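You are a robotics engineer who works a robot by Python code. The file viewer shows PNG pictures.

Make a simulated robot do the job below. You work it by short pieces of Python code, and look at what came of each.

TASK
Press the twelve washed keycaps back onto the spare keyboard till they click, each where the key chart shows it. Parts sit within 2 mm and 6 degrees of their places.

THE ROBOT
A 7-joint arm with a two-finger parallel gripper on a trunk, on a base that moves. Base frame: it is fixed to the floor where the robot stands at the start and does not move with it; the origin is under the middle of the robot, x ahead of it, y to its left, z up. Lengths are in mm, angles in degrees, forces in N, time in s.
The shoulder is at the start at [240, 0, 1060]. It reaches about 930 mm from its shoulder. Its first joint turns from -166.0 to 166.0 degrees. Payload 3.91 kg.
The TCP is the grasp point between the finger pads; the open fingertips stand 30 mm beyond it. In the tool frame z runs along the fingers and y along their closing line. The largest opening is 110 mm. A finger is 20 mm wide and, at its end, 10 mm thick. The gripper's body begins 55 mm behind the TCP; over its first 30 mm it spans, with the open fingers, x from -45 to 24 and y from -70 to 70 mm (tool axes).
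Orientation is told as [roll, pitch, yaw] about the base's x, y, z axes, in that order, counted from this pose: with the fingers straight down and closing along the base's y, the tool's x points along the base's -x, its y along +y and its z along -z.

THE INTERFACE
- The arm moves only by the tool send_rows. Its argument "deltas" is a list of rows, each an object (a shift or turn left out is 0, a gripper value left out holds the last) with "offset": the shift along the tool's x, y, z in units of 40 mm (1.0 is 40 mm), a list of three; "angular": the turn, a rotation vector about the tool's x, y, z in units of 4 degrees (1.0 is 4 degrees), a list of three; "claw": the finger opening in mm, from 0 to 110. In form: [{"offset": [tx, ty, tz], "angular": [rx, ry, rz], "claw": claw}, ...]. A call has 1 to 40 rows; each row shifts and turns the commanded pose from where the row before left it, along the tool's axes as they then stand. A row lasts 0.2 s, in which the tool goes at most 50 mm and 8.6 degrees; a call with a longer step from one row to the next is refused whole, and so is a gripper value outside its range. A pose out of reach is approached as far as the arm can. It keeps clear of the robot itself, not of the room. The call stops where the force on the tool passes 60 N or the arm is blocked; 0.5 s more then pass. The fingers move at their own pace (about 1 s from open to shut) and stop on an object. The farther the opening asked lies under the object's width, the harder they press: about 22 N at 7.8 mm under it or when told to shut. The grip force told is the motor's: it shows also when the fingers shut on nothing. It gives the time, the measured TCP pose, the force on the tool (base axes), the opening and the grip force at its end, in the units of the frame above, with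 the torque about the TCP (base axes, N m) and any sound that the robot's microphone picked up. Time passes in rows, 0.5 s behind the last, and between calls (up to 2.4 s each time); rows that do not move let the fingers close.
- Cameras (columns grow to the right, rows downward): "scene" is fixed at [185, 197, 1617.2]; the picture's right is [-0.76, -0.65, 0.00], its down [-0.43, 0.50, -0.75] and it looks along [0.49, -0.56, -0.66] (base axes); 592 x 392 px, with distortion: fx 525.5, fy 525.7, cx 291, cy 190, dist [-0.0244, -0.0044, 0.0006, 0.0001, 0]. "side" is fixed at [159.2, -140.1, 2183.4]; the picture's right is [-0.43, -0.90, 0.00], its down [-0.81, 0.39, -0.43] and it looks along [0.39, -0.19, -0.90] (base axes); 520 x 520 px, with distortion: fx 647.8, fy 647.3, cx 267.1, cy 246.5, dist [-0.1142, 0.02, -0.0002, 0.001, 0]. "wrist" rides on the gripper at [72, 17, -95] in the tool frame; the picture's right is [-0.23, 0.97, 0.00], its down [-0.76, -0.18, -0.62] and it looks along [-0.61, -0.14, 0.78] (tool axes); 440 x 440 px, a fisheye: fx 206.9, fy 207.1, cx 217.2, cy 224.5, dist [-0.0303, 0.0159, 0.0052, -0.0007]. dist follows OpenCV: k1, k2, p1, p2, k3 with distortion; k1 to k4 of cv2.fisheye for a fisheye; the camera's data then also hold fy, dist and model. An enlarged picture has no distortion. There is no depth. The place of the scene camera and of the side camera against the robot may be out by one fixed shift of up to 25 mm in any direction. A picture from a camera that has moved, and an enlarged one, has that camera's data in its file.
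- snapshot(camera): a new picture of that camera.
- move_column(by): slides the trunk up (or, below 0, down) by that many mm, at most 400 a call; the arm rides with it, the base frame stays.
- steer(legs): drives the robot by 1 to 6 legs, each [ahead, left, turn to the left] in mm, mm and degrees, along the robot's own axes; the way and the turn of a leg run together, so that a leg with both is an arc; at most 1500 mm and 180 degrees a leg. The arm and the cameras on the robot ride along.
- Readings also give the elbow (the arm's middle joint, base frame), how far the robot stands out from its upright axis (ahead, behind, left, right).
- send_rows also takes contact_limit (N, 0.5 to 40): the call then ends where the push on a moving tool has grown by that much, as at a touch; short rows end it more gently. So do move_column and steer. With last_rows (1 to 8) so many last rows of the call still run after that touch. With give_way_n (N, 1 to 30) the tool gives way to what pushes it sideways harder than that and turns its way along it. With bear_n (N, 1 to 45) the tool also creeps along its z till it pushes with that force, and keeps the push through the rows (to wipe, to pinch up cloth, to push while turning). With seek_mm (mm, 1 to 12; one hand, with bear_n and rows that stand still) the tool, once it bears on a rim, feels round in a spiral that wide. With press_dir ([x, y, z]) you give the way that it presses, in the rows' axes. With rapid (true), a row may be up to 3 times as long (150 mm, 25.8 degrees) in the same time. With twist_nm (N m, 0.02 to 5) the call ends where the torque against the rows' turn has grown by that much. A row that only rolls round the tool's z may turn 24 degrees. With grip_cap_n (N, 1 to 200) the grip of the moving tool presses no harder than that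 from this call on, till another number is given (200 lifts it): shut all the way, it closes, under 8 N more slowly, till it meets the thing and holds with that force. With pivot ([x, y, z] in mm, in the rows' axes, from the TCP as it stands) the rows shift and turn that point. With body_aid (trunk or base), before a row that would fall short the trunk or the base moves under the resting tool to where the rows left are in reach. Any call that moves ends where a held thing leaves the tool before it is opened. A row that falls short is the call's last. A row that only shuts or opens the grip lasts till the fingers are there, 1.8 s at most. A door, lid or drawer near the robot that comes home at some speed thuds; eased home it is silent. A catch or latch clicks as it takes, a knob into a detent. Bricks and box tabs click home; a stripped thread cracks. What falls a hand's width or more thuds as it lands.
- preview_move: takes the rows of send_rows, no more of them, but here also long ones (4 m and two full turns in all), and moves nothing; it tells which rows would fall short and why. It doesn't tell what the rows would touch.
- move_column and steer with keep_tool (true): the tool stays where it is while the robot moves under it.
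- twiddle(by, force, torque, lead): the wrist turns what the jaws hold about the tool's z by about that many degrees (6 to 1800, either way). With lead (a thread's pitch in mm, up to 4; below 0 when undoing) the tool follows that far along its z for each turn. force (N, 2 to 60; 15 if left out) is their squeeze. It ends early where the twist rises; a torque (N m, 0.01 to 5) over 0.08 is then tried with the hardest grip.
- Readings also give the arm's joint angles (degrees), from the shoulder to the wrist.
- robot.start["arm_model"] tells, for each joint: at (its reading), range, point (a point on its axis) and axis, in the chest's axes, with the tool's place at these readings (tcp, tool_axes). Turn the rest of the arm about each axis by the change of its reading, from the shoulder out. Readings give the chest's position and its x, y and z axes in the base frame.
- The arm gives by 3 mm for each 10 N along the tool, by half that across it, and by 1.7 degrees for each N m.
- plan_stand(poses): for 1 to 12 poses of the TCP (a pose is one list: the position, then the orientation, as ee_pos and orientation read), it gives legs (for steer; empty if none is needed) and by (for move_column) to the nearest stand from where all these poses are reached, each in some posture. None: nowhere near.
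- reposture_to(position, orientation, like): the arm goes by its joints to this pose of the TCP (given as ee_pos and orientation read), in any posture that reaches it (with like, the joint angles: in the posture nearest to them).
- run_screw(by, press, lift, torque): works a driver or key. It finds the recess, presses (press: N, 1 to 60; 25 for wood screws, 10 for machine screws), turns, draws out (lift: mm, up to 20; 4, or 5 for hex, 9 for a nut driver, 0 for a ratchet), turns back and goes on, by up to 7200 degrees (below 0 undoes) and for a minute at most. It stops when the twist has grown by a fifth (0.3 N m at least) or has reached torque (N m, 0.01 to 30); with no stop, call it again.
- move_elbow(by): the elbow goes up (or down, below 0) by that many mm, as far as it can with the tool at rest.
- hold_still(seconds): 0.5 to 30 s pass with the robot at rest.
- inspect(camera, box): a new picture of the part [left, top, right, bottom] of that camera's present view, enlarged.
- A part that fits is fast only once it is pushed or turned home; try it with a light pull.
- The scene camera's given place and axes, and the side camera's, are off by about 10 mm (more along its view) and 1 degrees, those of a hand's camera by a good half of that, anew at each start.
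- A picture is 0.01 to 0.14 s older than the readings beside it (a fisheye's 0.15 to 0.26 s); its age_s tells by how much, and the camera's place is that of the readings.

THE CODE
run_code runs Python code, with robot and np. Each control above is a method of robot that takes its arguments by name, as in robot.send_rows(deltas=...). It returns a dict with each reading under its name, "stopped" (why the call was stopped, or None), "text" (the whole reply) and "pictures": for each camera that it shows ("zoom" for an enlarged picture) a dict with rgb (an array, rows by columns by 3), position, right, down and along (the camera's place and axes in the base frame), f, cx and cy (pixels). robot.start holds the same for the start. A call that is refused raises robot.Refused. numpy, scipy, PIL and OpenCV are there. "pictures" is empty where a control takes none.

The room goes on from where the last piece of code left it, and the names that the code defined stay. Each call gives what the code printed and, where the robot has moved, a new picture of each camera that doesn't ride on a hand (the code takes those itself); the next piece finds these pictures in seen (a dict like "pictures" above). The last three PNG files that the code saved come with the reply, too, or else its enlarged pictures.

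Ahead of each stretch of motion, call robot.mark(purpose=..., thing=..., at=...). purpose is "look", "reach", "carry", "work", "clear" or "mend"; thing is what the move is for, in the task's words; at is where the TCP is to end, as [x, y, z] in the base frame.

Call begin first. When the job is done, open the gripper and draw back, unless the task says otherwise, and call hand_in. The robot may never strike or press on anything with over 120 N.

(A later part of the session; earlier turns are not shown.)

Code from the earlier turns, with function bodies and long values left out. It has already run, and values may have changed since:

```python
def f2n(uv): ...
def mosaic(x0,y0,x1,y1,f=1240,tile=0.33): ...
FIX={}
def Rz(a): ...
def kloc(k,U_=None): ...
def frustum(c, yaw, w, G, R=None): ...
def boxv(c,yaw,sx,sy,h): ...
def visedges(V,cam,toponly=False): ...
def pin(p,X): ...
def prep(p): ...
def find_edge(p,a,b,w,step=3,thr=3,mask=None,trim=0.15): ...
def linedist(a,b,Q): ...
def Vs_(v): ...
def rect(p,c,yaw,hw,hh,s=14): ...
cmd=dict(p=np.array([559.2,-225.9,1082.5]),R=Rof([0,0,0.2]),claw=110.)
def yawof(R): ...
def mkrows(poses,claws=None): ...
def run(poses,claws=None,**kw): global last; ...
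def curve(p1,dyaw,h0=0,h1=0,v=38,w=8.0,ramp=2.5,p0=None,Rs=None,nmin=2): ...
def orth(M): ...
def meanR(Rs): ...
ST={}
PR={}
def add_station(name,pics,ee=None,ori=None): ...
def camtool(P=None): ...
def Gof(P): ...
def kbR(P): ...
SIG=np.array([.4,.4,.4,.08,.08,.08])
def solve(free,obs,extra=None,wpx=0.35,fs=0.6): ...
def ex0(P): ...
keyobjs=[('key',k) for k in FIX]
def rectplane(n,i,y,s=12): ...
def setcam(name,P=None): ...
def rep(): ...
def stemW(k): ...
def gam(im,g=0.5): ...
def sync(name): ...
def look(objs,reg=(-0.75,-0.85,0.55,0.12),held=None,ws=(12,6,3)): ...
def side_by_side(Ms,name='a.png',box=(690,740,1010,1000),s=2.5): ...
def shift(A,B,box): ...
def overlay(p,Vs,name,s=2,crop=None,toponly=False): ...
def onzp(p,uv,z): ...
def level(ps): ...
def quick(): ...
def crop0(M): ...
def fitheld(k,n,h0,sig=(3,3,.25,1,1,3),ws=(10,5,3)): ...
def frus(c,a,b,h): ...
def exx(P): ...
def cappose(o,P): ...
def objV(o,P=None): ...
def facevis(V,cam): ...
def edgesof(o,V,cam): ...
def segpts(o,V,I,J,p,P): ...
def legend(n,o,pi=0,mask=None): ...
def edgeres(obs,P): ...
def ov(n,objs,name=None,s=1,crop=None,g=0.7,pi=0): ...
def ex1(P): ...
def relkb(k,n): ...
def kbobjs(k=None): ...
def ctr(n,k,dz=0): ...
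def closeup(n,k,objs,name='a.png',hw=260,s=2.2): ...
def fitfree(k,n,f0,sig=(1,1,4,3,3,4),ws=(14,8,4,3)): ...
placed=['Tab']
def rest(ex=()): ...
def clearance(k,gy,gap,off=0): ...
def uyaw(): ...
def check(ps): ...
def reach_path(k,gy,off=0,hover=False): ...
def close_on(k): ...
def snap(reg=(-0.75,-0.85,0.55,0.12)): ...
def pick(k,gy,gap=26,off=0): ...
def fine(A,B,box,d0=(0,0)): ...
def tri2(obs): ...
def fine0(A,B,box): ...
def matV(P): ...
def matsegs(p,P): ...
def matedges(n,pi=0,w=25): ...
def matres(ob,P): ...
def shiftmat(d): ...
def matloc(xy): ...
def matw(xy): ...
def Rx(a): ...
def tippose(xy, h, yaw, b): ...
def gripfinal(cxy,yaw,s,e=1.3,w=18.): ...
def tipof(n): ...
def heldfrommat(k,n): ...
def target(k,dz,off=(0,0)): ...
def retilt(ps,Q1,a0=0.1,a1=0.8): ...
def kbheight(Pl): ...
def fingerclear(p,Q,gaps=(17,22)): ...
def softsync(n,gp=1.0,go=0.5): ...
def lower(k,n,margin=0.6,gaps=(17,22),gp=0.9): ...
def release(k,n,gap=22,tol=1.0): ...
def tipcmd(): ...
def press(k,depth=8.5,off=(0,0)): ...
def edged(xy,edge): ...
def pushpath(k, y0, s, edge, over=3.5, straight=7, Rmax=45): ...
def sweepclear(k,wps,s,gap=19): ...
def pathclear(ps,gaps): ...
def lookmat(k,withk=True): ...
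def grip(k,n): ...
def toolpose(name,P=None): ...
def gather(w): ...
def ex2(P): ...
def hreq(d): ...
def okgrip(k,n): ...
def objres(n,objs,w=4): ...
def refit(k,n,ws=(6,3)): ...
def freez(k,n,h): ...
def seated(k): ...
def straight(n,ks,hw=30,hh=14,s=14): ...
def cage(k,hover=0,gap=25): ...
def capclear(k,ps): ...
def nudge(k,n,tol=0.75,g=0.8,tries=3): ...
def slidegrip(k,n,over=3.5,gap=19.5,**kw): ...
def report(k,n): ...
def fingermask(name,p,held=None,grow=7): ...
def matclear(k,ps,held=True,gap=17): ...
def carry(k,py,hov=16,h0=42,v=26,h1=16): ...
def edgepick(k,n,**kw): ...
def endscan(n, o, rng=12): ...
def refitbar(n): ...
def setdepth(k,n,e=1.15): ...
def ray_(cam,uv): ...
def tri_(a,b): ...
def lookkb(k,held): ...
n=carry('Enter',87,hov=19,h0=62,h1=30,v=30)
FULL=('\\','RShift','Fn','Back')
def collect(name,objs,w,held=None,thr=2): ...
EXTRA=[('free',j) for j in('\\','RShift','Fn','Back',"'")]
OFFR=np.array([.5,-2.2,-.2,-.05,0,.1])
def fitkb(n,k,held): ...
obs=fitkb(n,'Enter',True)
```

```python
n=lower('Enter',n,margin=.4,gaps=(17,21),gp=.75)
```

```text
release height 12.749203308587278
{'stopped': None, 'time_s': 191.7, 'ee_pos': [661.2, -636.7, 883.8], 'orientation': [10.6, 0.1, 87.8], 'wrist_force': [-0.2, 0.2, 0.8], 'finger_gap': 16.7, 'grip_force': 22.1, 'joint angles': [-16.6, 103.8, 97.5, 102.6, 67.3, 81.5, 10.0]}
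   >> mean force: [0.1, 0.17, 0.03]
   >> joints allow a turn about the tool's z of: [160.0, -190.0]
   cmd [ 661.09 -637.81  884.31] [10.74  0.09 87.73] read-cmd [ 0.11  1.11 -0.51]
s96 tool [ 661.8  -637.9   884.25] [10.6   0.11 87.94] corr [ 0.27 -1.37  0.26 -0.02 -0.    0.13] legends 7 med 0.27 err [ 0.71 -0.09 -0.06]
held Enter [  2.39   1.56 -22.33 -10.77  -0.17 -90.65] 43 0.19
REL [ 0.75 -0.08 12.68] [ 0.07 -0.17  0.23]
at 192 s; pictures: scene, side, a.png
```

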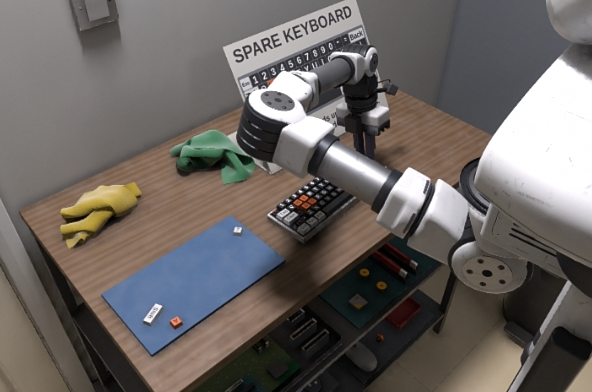

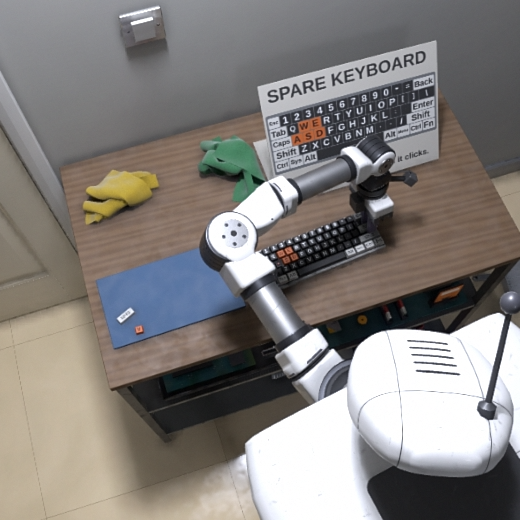

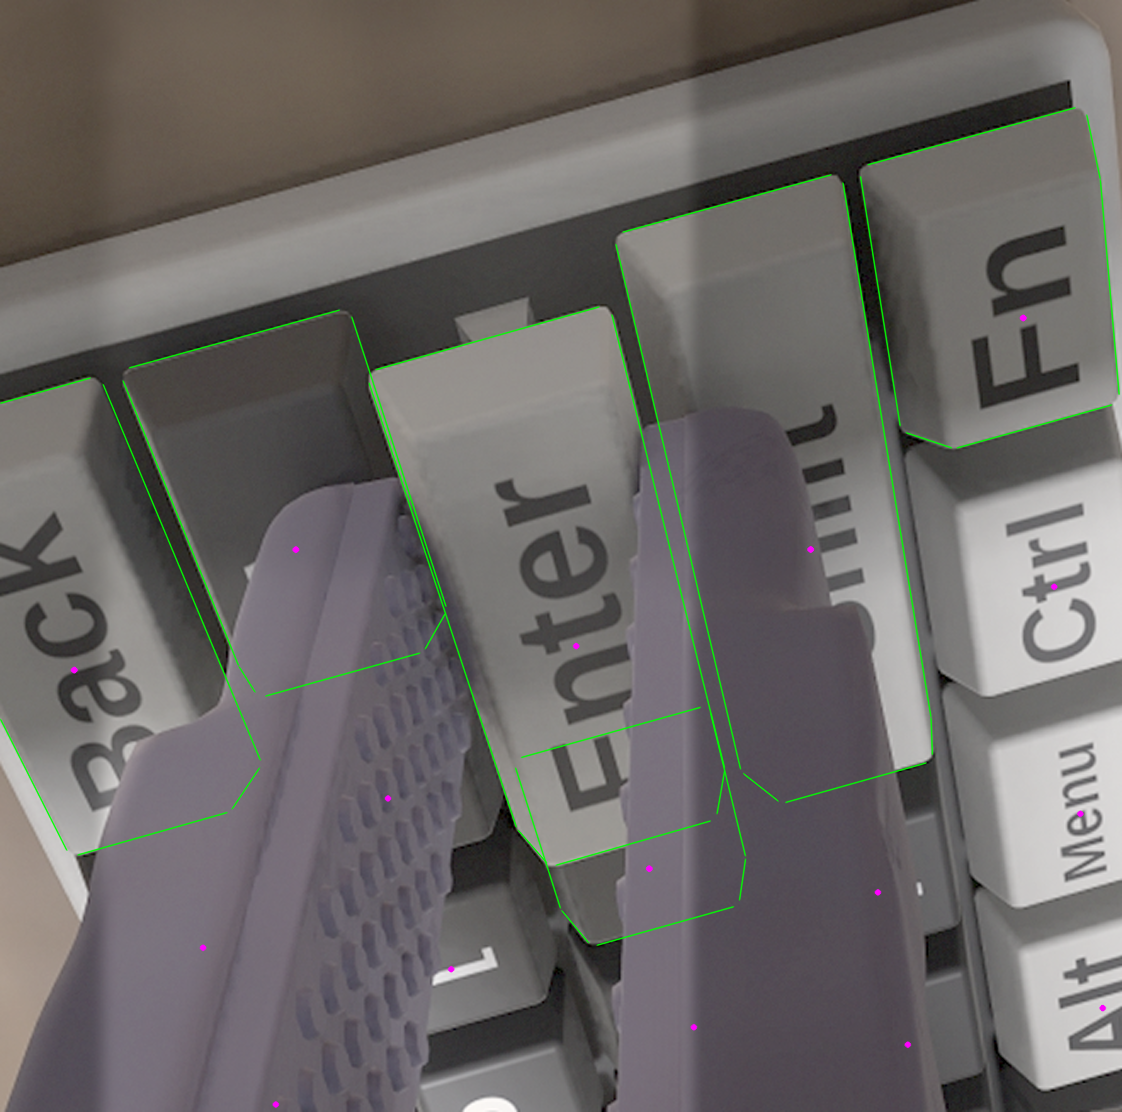

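```python
n=nudge('Enter',n,tol=.62,g=.85)
n=release('Enter',n,gap=21,tol=.7);print(seated('Enter'))
```

```text
{'stopped': None, 'time_s': 192.4, 'ee_pos': [661.0, -635.4, 883.9], 'orientation': [10.6, 0.1, 87.8], 'wrist_force': [0.0, -0.4, 0.4], 'finger_gap': 16.7, 'grip_force': 22.1, 'joint angles': [-16.7, 103.8, 97.5, 102.8, 67.3, 81.4, 9.9]}
   >> mean force: [0.02, -0.2, -0.48]
   >> joints allow a turn about the tool's z of: [160.0, -190.0]
   cmd [ 660.45 -637.71  884.31] [10.74  0.09 87.73] read-cmd [ 0.55  2.31 -0.41]
s97 tool [ 661.23 -637.02  884.22] [10.65  0.12 87.97] corr [-0.58 -2.35  0.32 -0.05  0.01  0.15] legends 7 med 0.22 err [ 0.14  0.79 -0.1 ]
held Enter [  2.39   1.57 -22.32 -10.81  -0.24 -90.65] 43 0.21
REL [ 0.11  0.75 12.66] [ 0.12 -0.15  0.27]
{'stopped': None, 'time_s': 193.1, 'ee_pos': [660.1, -636.7, 884.9], 'orientation': [10.8, 0.2, 88.0], 'wrist_force': [0.6, 0.2, -0.4], 'finger_gap': 16.7, 'grip_force': 22.2, 'joint angles': [-16.5, 103.8, 97.5, 102.7, 67.2, 81.5, 9.8]}
   >> mean force: [0.26, -0.13, 0.25]
   >> joints allow a turn about the tool's z of: [160.0, -190.0]
   cmd [ 660.97 -638.44  884.31] [10.74  0.09 87.73] read-cmd [-0.87  1.74  0.59]
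s98 tool [ 660.86 -638.77  884.41] [10.74  0.19 88.  ] corr [ 0.24 -1.68  0.16 -0.03  0.01  0.1 ] legends 7 med 0.28 err [-0.23 -0.96  0.1 ]
held Enter [  2.38   1.58 -22.31 -10.84  -0.3  -90.63] 43 0.23
REL [-0.21 -1.05 12.87] [ 0.12 -0.1   0.32]
{'stopped': None, 'time_s': 193.8, 'ee_pos': [661.2, -636.2, 883.5], 'orientation': [10.8, 0.2, 88.0], 'wrist_force': [0.1, 0.9, -0.9], 'finger_gap': 16.7, 'grip_force': 22.6, 'joint angles': [-16.7, 103.8, 97.5, 102.8, 67.3, 81.4, 9.9]}
   >> mean force: [0.06, -0.22, -0.11]
   >> joints allow a turn about the tool's z of: [160.0, -190.0]
   cmd [ 661.32 -636.93  884.31] [10.74  0.09 87.73] read-cmd [-0.12  0.73 -0.81]
s99 tool [ 661.03 -637.17  884.26] [10.7   0.16 88.02] corr [ 0.18 -1.55  0.24 -0.03 -0.    0.12] legends 7 med 0.28 err [-0.06  0.64 -0.06]
held Enter [  2.38   1.59 -22.31 -10.87  -0.36 -90.62] 43 0.22
REL [-0.11  0.56 12.73] [ 0.2  -0.16  0.34]
{'stopped': None, 'time_s': 195.0, 'ee_pos': [661.4, -636.4, 883.4], 'orientation': [11.1, -0.4, 87.9], 'wrist_force': [-0.3, 0.1, -0.2], 'finger_gap': 20.7, 'grip_force': 0.1, 'joint angles': [-16.4, 103.7, 97.6, 102.4, 67.0, 81.9, 10.0]}
   >> mean force: [-0.14, 0.0, 0.3]
   >> joints allow a turn about the tool's z of: [160.0, -190.0]
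   cmd [ 661.09 -637.81  884.31] [10.74  0.09 87.73] read-cmd [ 0.31  1.41 -0.91]
s100 tool [ 661.13 -637.61  884.18] [11.06 -0.35 87.98] corr [ 0.14 -1.38  0.69 -0.03 -0.01  0.15] legends 8 med 0.22 err [ 0.04  0.2  -0.14]
free Enter [-0.    0.    1.32  0.01 -0.05  0.27] 6 0.11
True
at 195 s; pictures: scene, side, a.png
```

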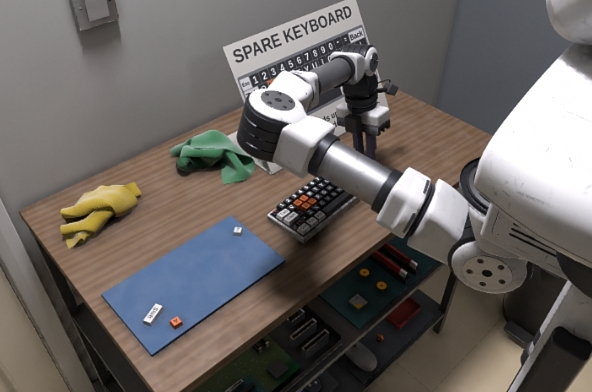

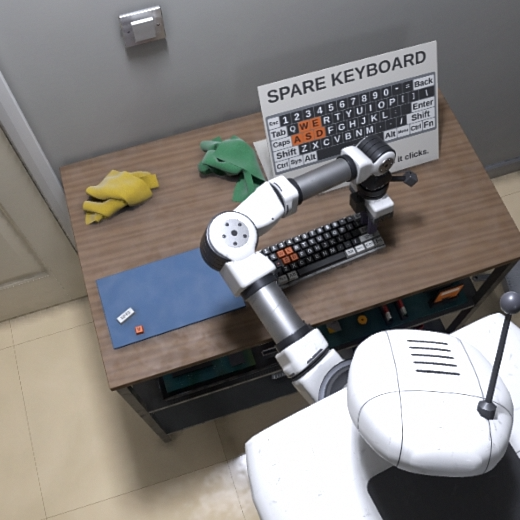

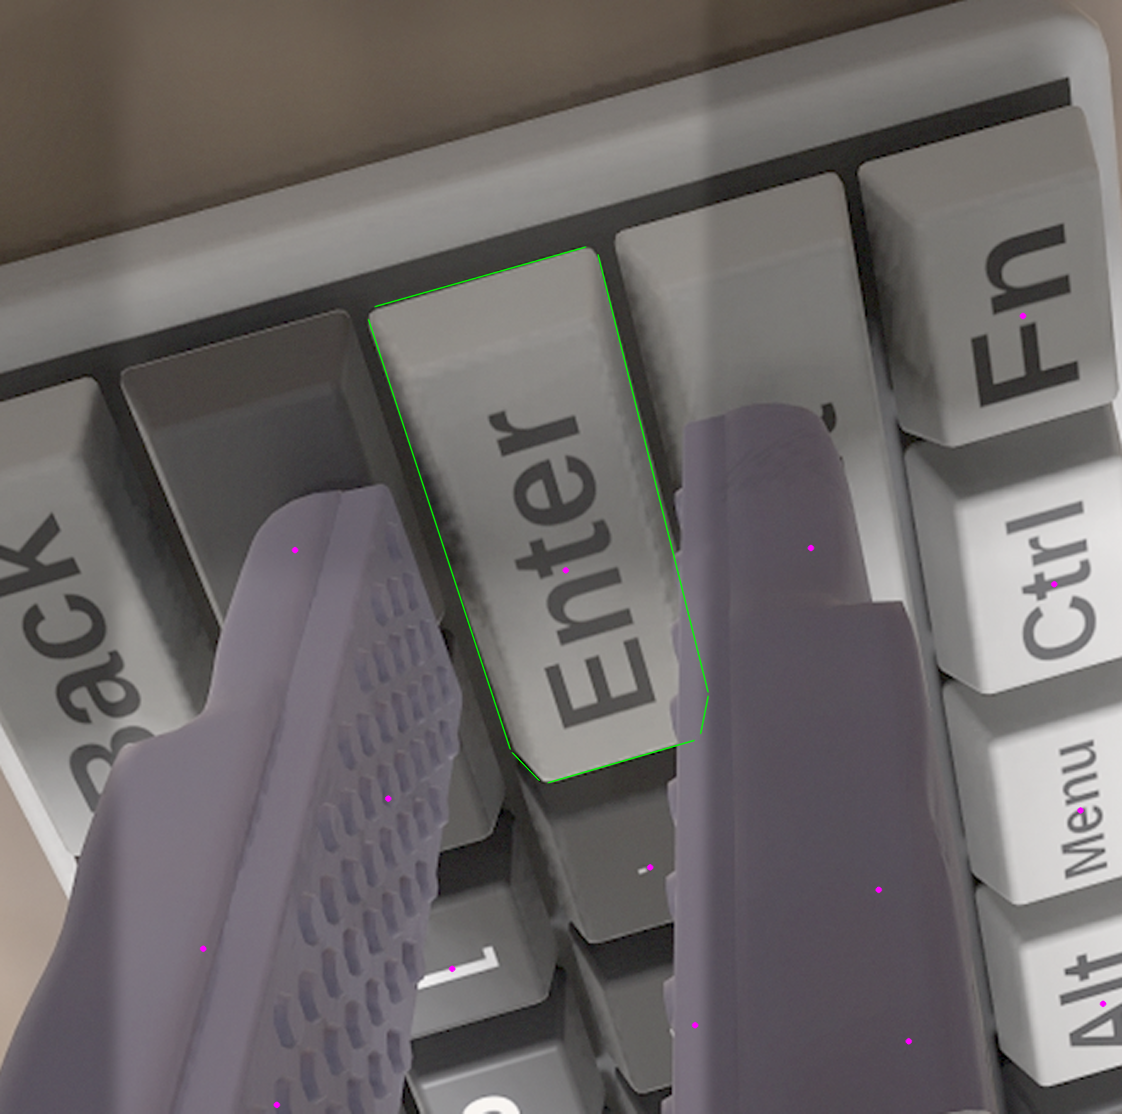

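```python
assert seated('Enter'); softsync(n,.5,.3); n=press('Enter',depth=8)
closeup(n,'Enter',keyobjs,name='b.png',hw=330,s=1.2)
assert 'Enter' in placed
cmd['p']=cmd['p']+[0,1.2,0]
n=cage('A')
```

```text
{'stopped': None, 'time_s': 197.5, 'ee_pos': [655.4, -632.4, 880.7], 'orientation': [-0.2, 0.1, 86.7], 'wrist_force': [-1.2, 1.3, 18.4], 'finger_gap': 0.0, 'grip_force': 18.1, 'joint angles': [-17.6, 107.4, 98.7, 110.8, 76.5, 76.1, 3.2]}
   >> joints allow a turn about the tool's z of: [170.0, -180.0]
   >> heard: snap
   cmd [ 655.4  -635.22  872.6 ] [ 0.    0.   87.06] read-cmd [-0.    2.82  8.1 ]
s101 tool [ 654.73 -634.95  880.6 ] [-0.31  0.05 86.89] corr [-0.68 -2.18  0.27 -0.04 -0.06  0.19] legends 10 med 0.18 err [-0.67  0.27  7.99]
tip rel [-0.52  0.21 -0.  ]
PLACED ['Tab', 'E', 'W', 'Caps', 'D', 'S', 'Space', 'Back', 'Enter']
keyboard clearance 8.502610226134879 27
{'stopped': None, 'time_s': 203.0, 'ee_pos': [659.7, -72.9, 864.0], 'orientation': [-11.1, -0.1, 80.0], 'wrist_force': [0.4, -0.4, 0.5], 'finger_gap': 25.0, 'grip_force': 0.1, 'joint angles': [-97.6, 96.7, 93.5, 115.3, 86.9, 73.0, 82.6]}
   >> mean force: [-0.4, 0.05, -0.34]
   >> joints allow a turn about the tool's z of: [90.0, -250.0]
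   cmd [658.69 -73.83 863.62] [-11.     0.    80.17] read-cmd [1.01 0.93 0.38]
s102 tool [659.69 -72.77 864.41] [-11.1   -0.13  80.02] corr [-0.52  0.41  0.04  0.02  0.05 -0.02] n 96 0.59 mat 35 0.38 err [1.   1.06 0.79]
   tip on mat [-62.36  87.07] h 7.0
refit A [ 664.56  -74.85 -189.83] -> [ 664.49  -74.83 -189.69] 72 0.66 legend
   cap in tool [ -1.27   0.34 -28.13  11.1    0.13  90.3 ]
at 203 s; pictures: scene, side, b.png, a.png
```

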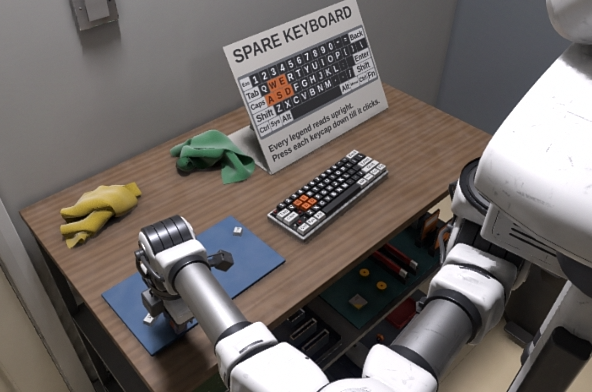

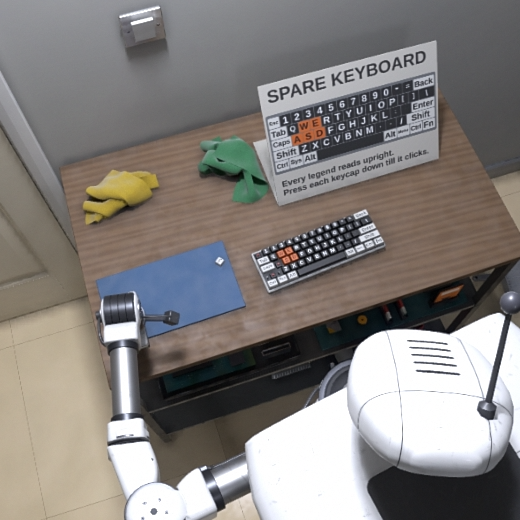

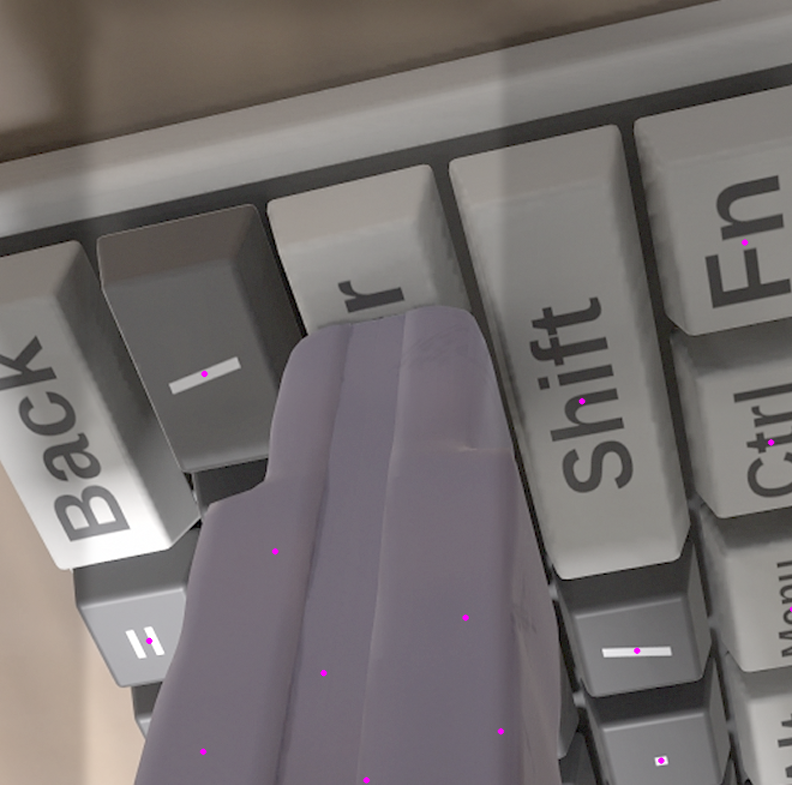

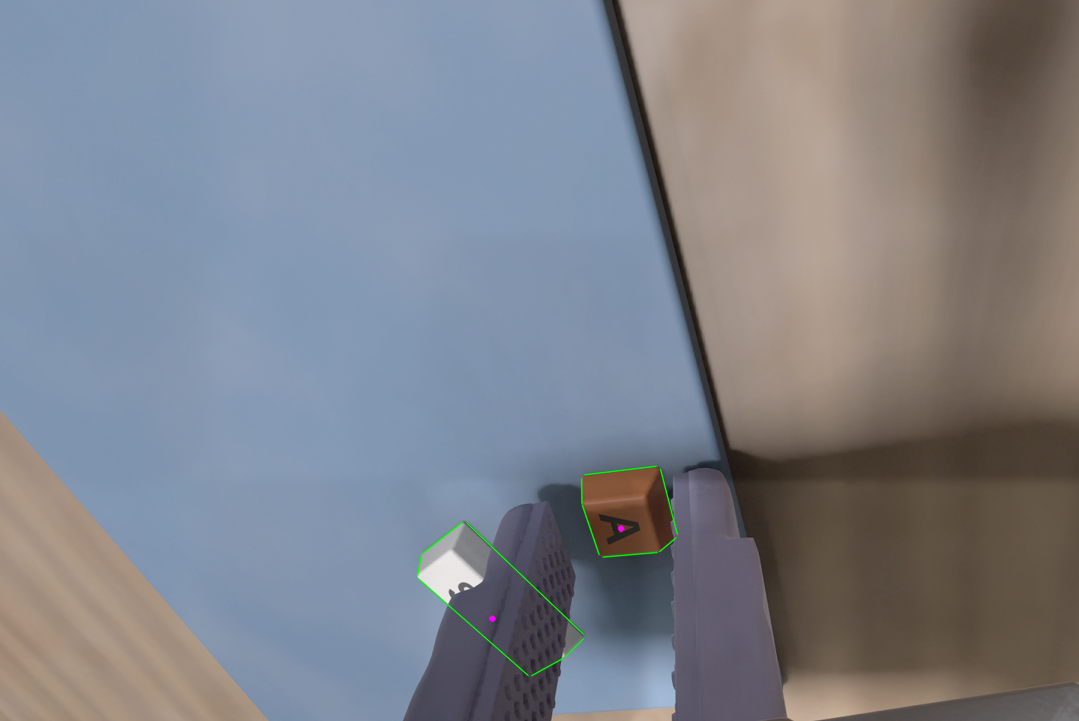

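```python
nG=edgepick('A',n)
```

```text
{'stopped': None, 'time_s': 204.7, 'ee_pos': [642.5, -73.1, 859.1], 'orientation': [-11.5, -0.1, 83.0], 'wrist_force': [1.8, -0.7, 4.9], 'finger_gap': 19.6, 'grip_force': 1.9, 'joint angles': [-100.4, 96.8, 94.0, 118.2, 88.1, 72.0, 79.3]}
   >> mean force: [2.05, -0.81, 4.42]
   >> joints allow a turn about the tool's z of: [90.0, -250.0]
   cmd [642.45 -72.18 857.83] [-11.    0.   83.3] read-cmd [ 0.05 -0.92  1.27]
s103 tool [642.8  -72.5  860.68] [-11.44  -0.16  83.05] corr [0.4  0.45 0.08 0.01 0.05 0.03] n 43 0.2 mat 32 0.66 err [ 0.35 -0.32  2.85]
   tip on mat [-78.98  85.69] h 3.31
refit A [ 649.46  -73.11 -186.7 ] -> [ 650.48  -73.3  -186.62] 53 0.51 legend
   edge distance: tip 6.02 cap 7.55 e -1.62 cap in tool [  0.07  -2.82 -24.99  11.44   0.16  90.33]
{'stopped': None, 'time_s': 205.4, 'ee_pos': [642.4, -72.0, 855.2], 'orientation': [-11.2, -0.1, 83.2], 'wrist_force': [-0.6, -0.2, 1.0], 'finger_gap': 18.9, 'grip_force': 0.2, 'joint angles': [-100.3, 96.5, 94.6, 118.0, 88.5, 71.9, 79.2]}
   >> mean force: [0.14, -0.23, 1.25]
   >> joints allow a turn about the tool's z of: [90.0, -250.0]
   cmd [643.   -72.25 854.96] [-11.    0.   83.3] read-cmd [-0.6   0.25  0.24]
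s104 tool [642.32 -72.02 855.77] [-11.24  -0.13  83.21] corr [-0.03  0.28  0.18  0.02  0.03 -0.02] n 45 0.3 mat 29 0.68 err [-0.29  0.18 -1.19]
   tip on mat [-79.62  86.12] h -1.62
refit A [ 650.48  -73.3  -186.62] -> [ 650.45  -73.28 -186.64] 23 0.35 NO legend
   edge distance: tip 5.38 cap 7.53 e 3.31 cap in tool [ -0.34  -4.36 -20.27  11.24   0.13  90.15]
Traceback (most recent call last):
  File "code104", line 1, in <module>
    nG=edgepick('A',n)
  File "code72", line 6, in edgepick
    assert okgrip(k,n)
           ~~~~~~^^^^^
AssertionError
at 205 s; pictures: scene, side, b.png
```

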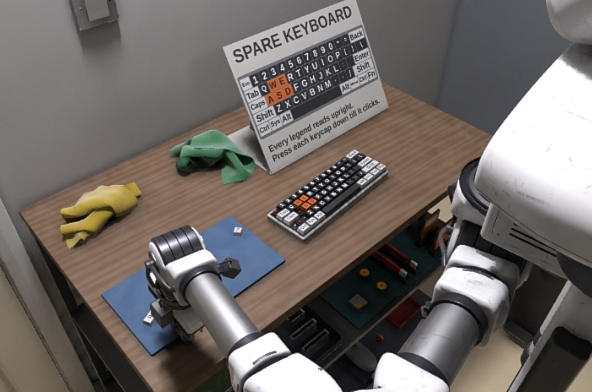

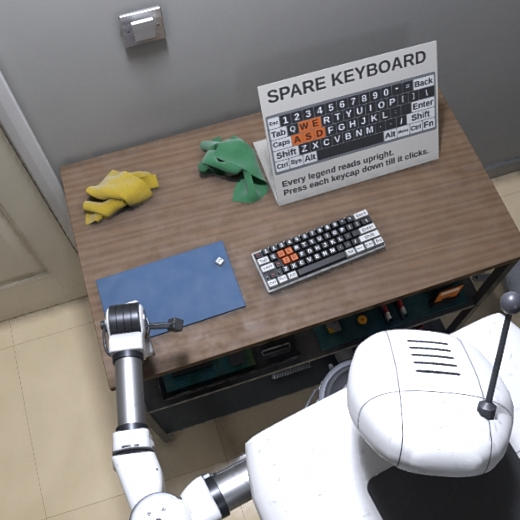

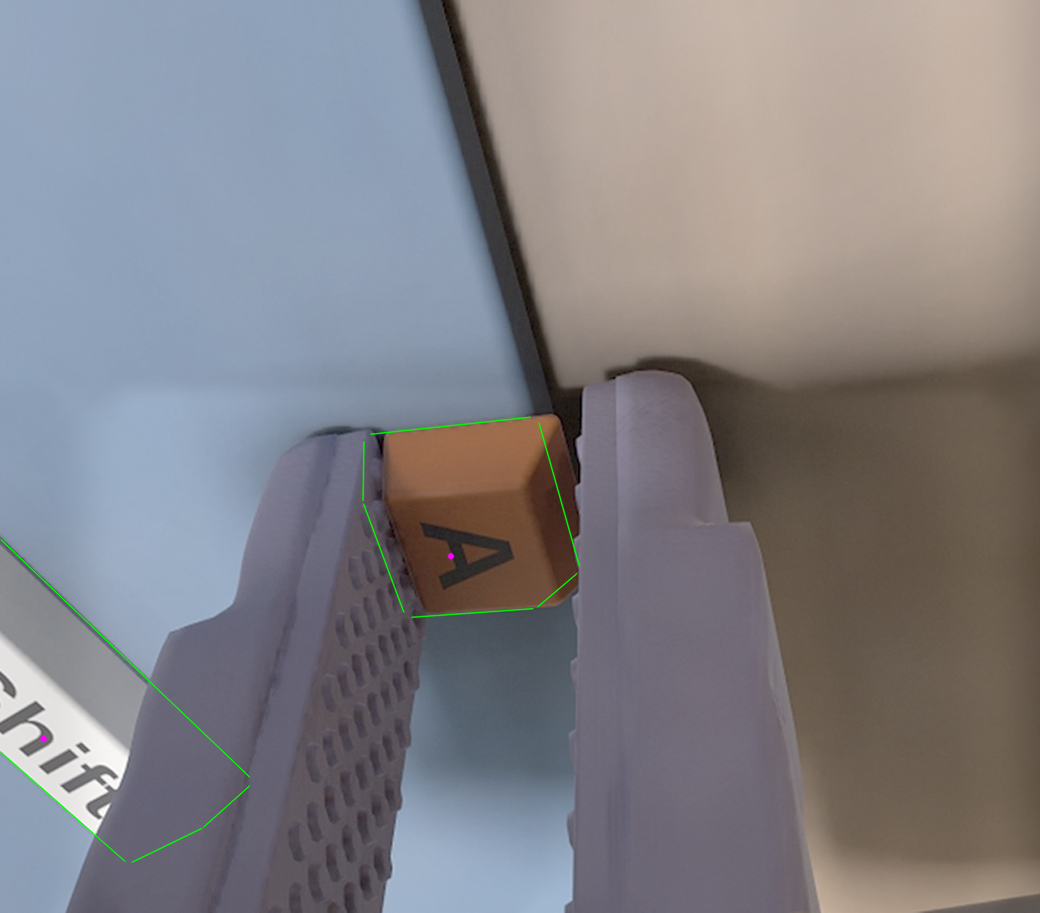

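```python
PR['c_A'][:2]+=[-1.8,0.2];refit('A',n,ws=(10,6,3));report('A',n)
n=setdepth('A',n,1.5);ok=okgrip('A',n);print(ok)
if ok:nG=grip('A',n)
```

```text
refit A [ 648.65  -73.08 -186.64] -> [ 650.    -72.53 -187.23] 16 0.81 NO legend
   edge distance: tip 22.64 cap 6.98 e -5.31 cap in tool [ -1.51  14.74 -25.3   11.1    0.13  92.75]
{'stopped': None, 'time_s': 206.1, 'ee_pos': [642.7, -72.1, 854.9], 'orientation': [-11.4, -0.2, 83.2], 'wrist_force': [-4.9, -0.8, 16.2], 'finger_gap': 18.8, 'grip_force': 0.0, 'joint angles': [-100.2, 96.4, 94.7, 118.0, 88.8, 71.7, 79.2]}
   >> mean force: [-4.44, -0.43, 15.2]
   >> joints allow a turn about the tool's z of: [90.0, -250.0]
   cmd [643.9  -72.35 850.28] [-11.    0.   83.3] read-cmd [-1.2   0.25  4.62]
s105 tool [642.46 -71.85 855.63] [-11.41  -0.15  83.16] corr [-0.28  0.11 -0.25  0.02  0.07 -0.03] n 45 0.25 mat 30 0.85 err [-0.55  0.4   0.67]
   tip on mat [-79.42  86.31] h -1.74
refit A [ 650.    -72.53 -187.23] -> [ 648.11  -72.93 -186.76] 50 0.25 legend
   edge distance: tip 5.58 cap 5.16 e 3.43 cap in tool [ -0.45  -1.9  -19.65  11.41   0.15  90.08]
False
at 206 s; pictures: scene, side, b.png
```

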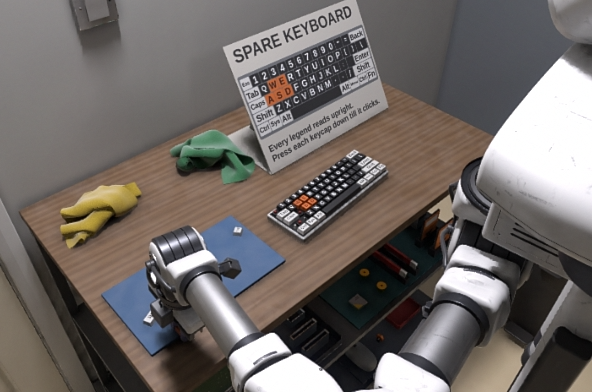

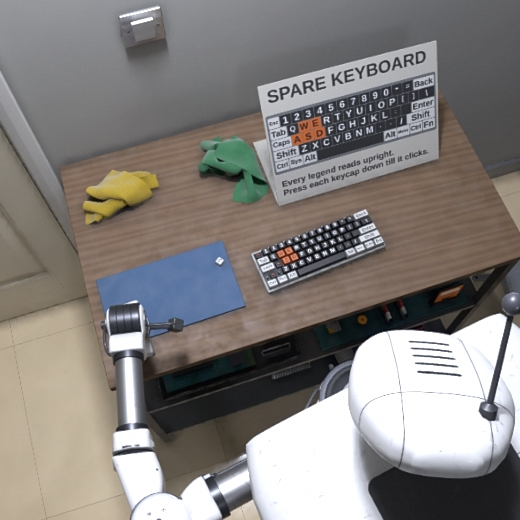

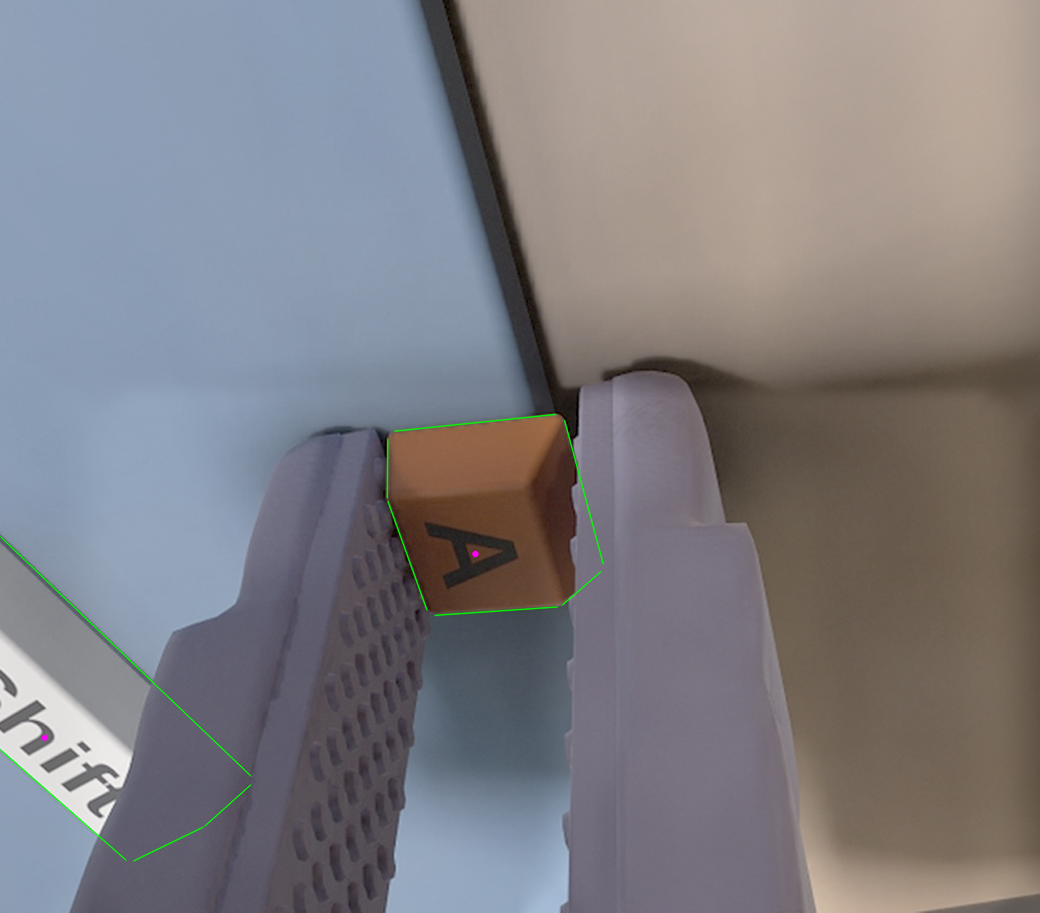

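```python
p=cmd['p'].copy();d=cmd['R']@[0,0,-9.1]
robot.mark(purpose='mend',thing='A keycap',at=[642.2,-72.0,857.7])
r=run([(p+d*a,cmd['R']) for a in (.5,.85,1,1,1)])
n=lookmat('A',False);cmd['p']=.5*(toolpose(n)[0]+[642.3,-72.1,857.6]);refit('A',n);report('A',n)
ok=okgrip('A',n);print(ok)
if ok:
    robot.mark(purpose='reach',thing='A keycap',at=cmd['p'].tolist())
    nG=grip('A',n)
```

```text
{'stopped': None, 'time_s': 207.2, 'ee_pos': [643.7, -72.7, 857.0], 'orientation': [-11.1, -0.1, 83.2], 'wrist_force': [0.4, 1.7, -0.7], 'finger_gap': 19.1, 'grip_force': 0.0, 'joint angles': [-100.1, 96.8, 94.3, 117.8, 88.2, 72.1, 79.3]}
   >> mean force: [-0.06, -0.11, 0.16]
   >> joints allow a turn about the tool's z of: [90.0, -250.0]
   cmd [641.28 -72.04 863.89] [-11.    0.   83.3] read-cmd [ 2.42 -0.66 -6.89]
s106 tool [643.31 -71.   857.84] [-11.11  -0.23  83.13] corr [-1.12  0.69  0.14  0.03  0.02 -0.04] n 45 0.38 mat 30 0.62 err [ 2.04  1.04 -6.05]
   tip on mat [-78.82  87.29] h 0.44
refit A [ 648.11  -72.93 -186.76] -> [ 648.26  -72.96 -186.87] 51 0.68 legend
   edge distance: tip 6.18 cap 5.31 e 1.25 cap in tool [ -1.44  -0.99 -21.69  11.11   0.23  90.  ]
True
{'stopped': None, 'time_s': 208.2, 'ee_pos': [643.3, -73.2, 857.2], 'orientation': [-11.1, -0.1, 83.2], 'wrist_force': [-0.2, 0.0, -0.1], 'finger_gap': 16.9, 'grip_force': 22.2, 'joint angles': [-100.2, 96.8, 94.3, 118.0, 88.2, 72.1, 79.3]}
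   >> mean force: [0.03, 0.11, 0.06]
   >> joints allow a turn about the tool's z of: [90.0, -250.0]
   cmd [642.81 -71.55 857.72] [-11.    0.   83.3] read-cmd [ 0.49 -1.65 -0.52]
held A [ -0.57  -1.51 -21.84  10.7   -0.    90.29] 53 0.84
at 208 s; pictures: scene, side, b.png, c.png
```

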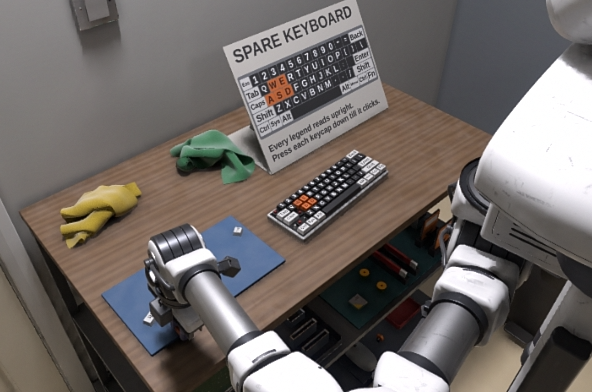

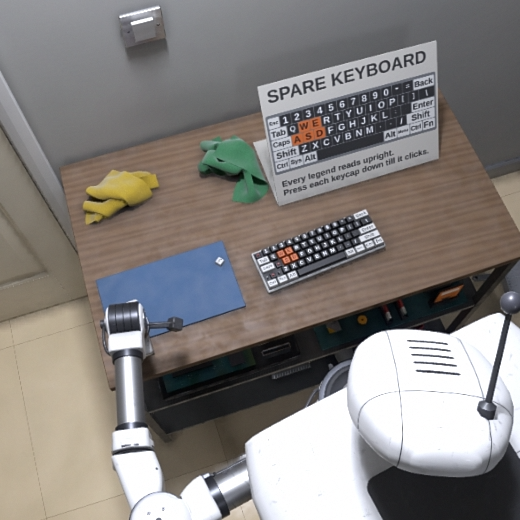

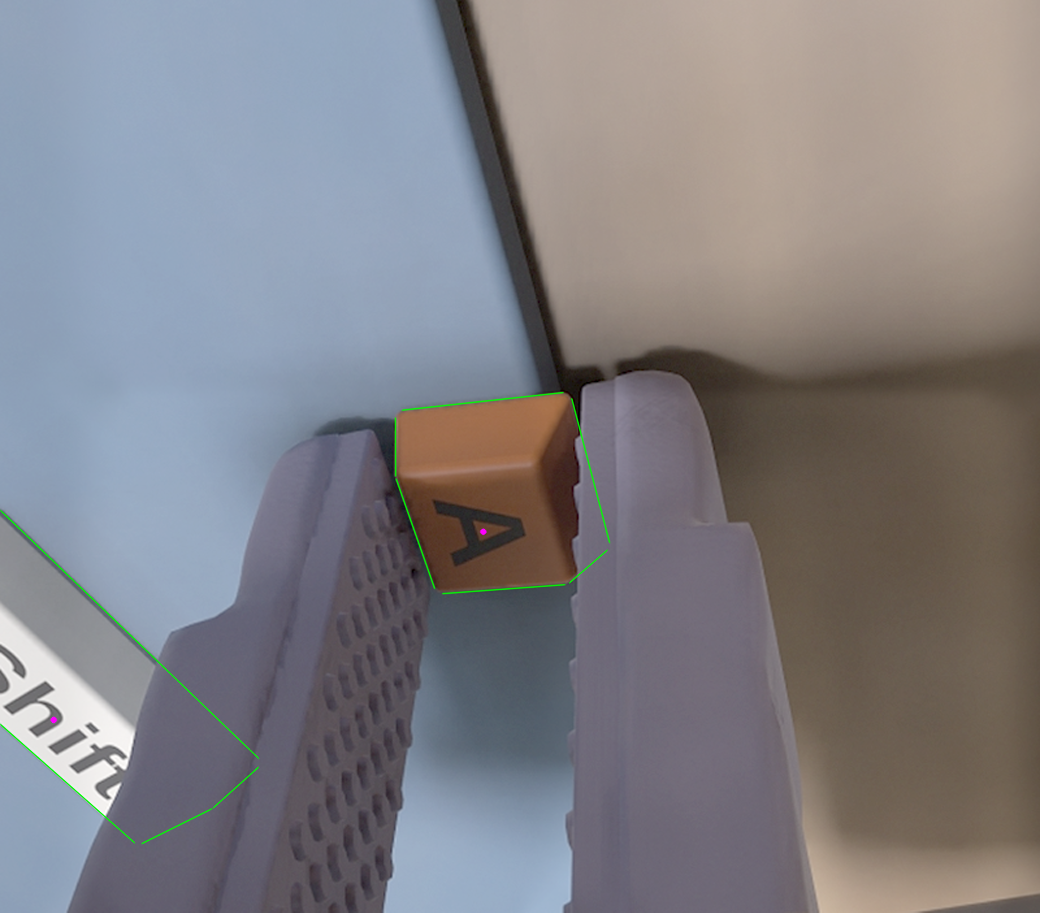

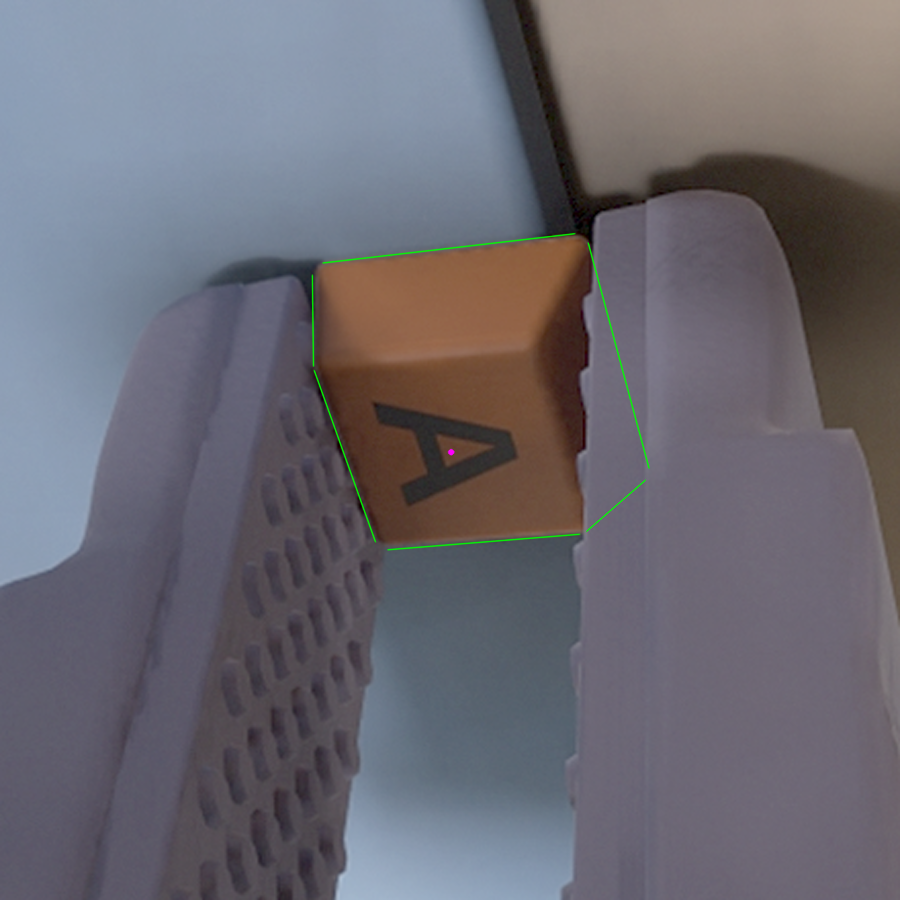

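```python
n=carry('A',267,hov=19,h0=58,h1=28,v=28)
```

```text
clearances (np.float64(6.594512845596377), np.float64(9.59908827937254), np.float64(29.228028560835128)) 31
{'stopped': None, 'time_s': 214.5, 'ee_pos': [669.9, -413.1, 890.2], 'orientation': [-10.7, 0.3, -93.3], 'wrist_force': [-0.9, 0.0, 0.9], 'finger_gap': 16.9, 'grip_force': 22.3, 'joint angles': [-50.0, 108.1, 96.4, 117.5, 67.1, 81.9, -149.7]}
   >> mean force: [-0.31, 0.08, -0.06]
   >> joints allow a turn about the tool's z of: [320.0, -30.0]
   cmd [ 672.49 -412.69  890.08] [-10.7    0.   -93.24] read-cmd [-2.59 -0.41  0.12]
s108 tool [ 672.04 -412.81  889.61] [-10.77   0.31 -93.17] corr [ 1.21  0.12 -0.33  0.01 -0.02  0.04] legends 6 med 0.22 err [-0.45 -0.12 -0.47]
held A [ -0.7   -1.45 -21.85  10.71  -0.03  90.13] 53 0.42
REL [-0.41  0.1  18.52] [ 0.29  0.06 -0.09]
slip in hand [-0.13  0.06 -0.01  0.01 -0.03 -0.16]
at 215 s; pictures: scene, side, a.png
```

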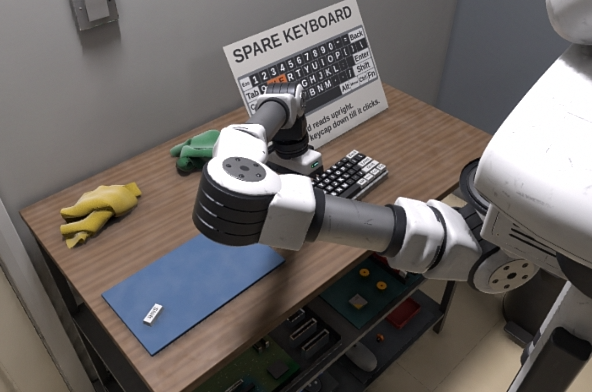

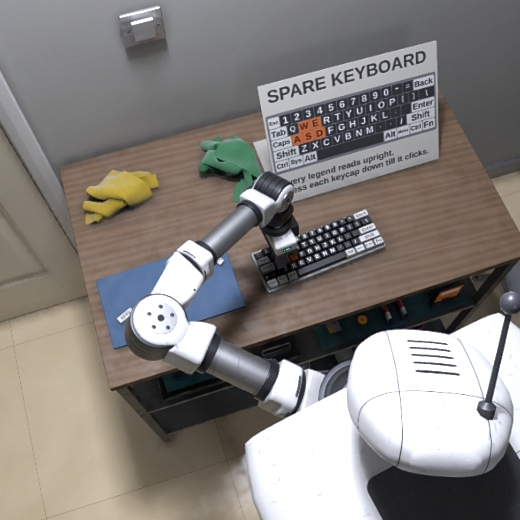

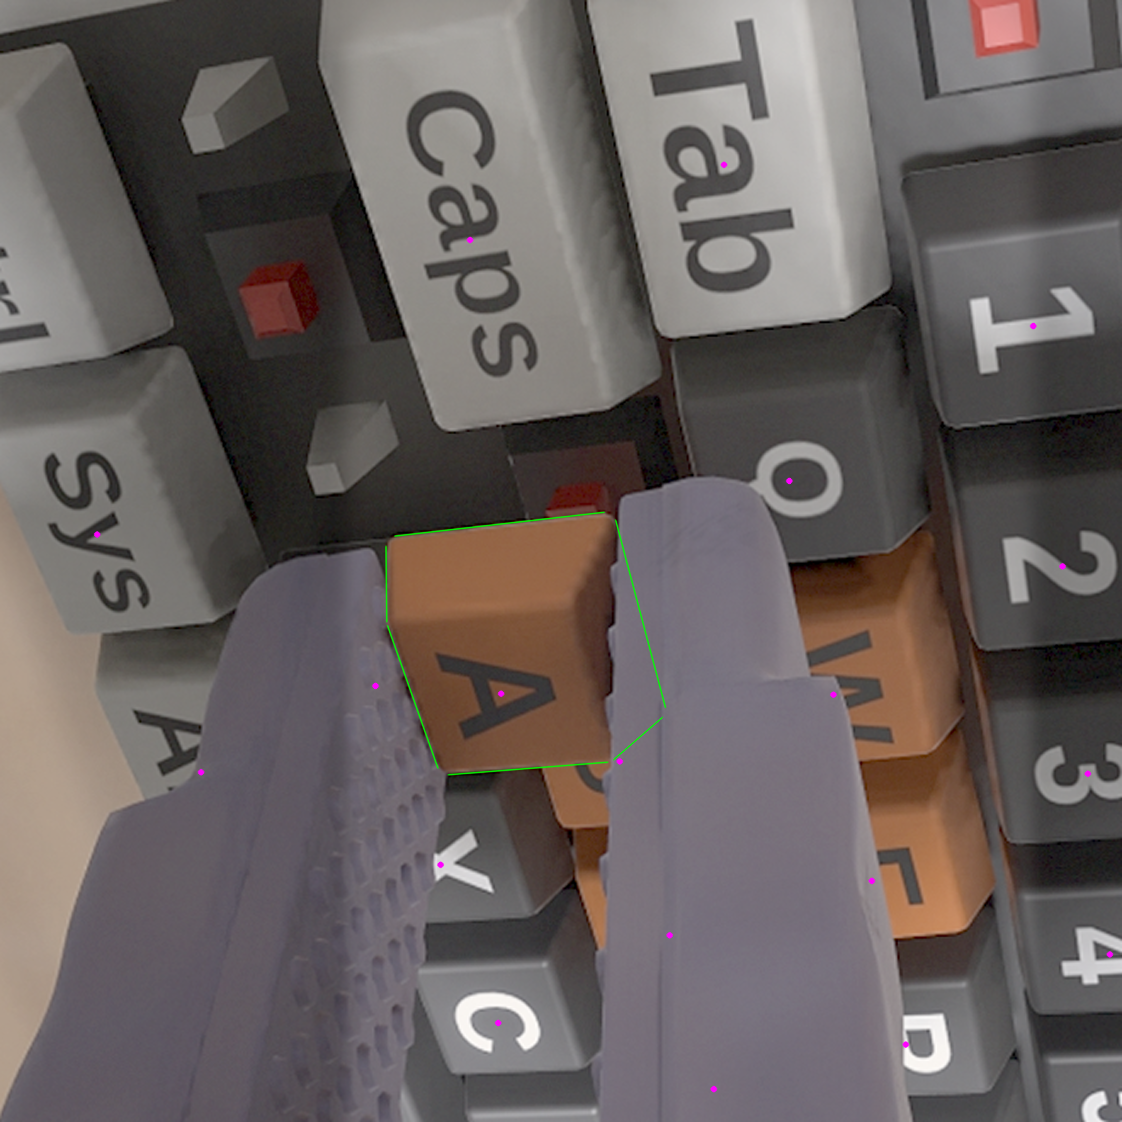

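```python
def fitkb(n,k,held):
    objs=keyobjs+[('key',j) for j in placed]
    for w in (12,6,3):
        obs=collect(n,objs,w,held=k if held else None);solve(['st_'+n],obs);ST[n]['loose']=2
    return obs
obs=fitkb(n,'A',True)
for o,e in zip(obs,edgeres(obs,PR)):print(o[2],np.round(e[:2]/.6,2),end='; ')
rel=relkb('A',n);print('\n',PR['st_'+n],rel)
assert np.abs(rel[0][:2]).max()<1.5
n=lower('A',n,margin=.4,gaps=(17,21),gp=.75)
```

```text
('key', '1') [-0.63 -1.94]; ('key', '2') [0.44 0.61]; ('key', '3') [0.35 0.18]; ('key', '4') [ 0.03 -0.31]; ('key', 'Ctrl') [-0.12  0.26]; ('key', 'Sys') [0.28 0.2 ]; ('key', 'Tab') [0.19 0.32]; ('key', 'Caps') [-0.03 -0.4 ]; 
 [ 1.27  0.13 -0.32  0.01 -0.01  0.08] (array([-0.35,  0.1 , 18.53]), array([ 0.29,  0.07, -0.06]))
release height 13.164906534773158
{'stopped': None, 'time_s': 215.9, 'ee_pos': [673.4, -412.9, 883.6], 'orientation': [-10.7, 0.3, -93.3], 'wrist_force': [0.2, 0.3, 0.6], 'finger_gap': 16.9, 'grip_force': 22.2, 'joint angles': [-49.8, 107.7, 97.1, 117.2, 67.8, 81.5, -149.5]}
   >> mean force: [0.13, 0.06, -0.13]
   >> joints allow a turn about the tool's z of: [320.0, -30.0]
   cmd [ 672.43 -412.82  884.26] [-10.71   0.03 -93.08] read-cmd [ 0.97 -0.08 -0.66]
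s109 tool [ 673.75 -412.32  883.73] [-10.78   0.3  -93.24] corr [ 0.11  0.31 -0.17  0.02  0.02  0.07] legends 8 med 0.16 err [ 1.32  0.5  -0.53]
held A [ -0.71  -1.42 -21.86  10.71  -0.04  89.97] 52 0.27
REL [ 1.3   0.7  12.63] [ 0.26  0.07 -0.33]
at 216 s; pictures: scene, side, a.png
```

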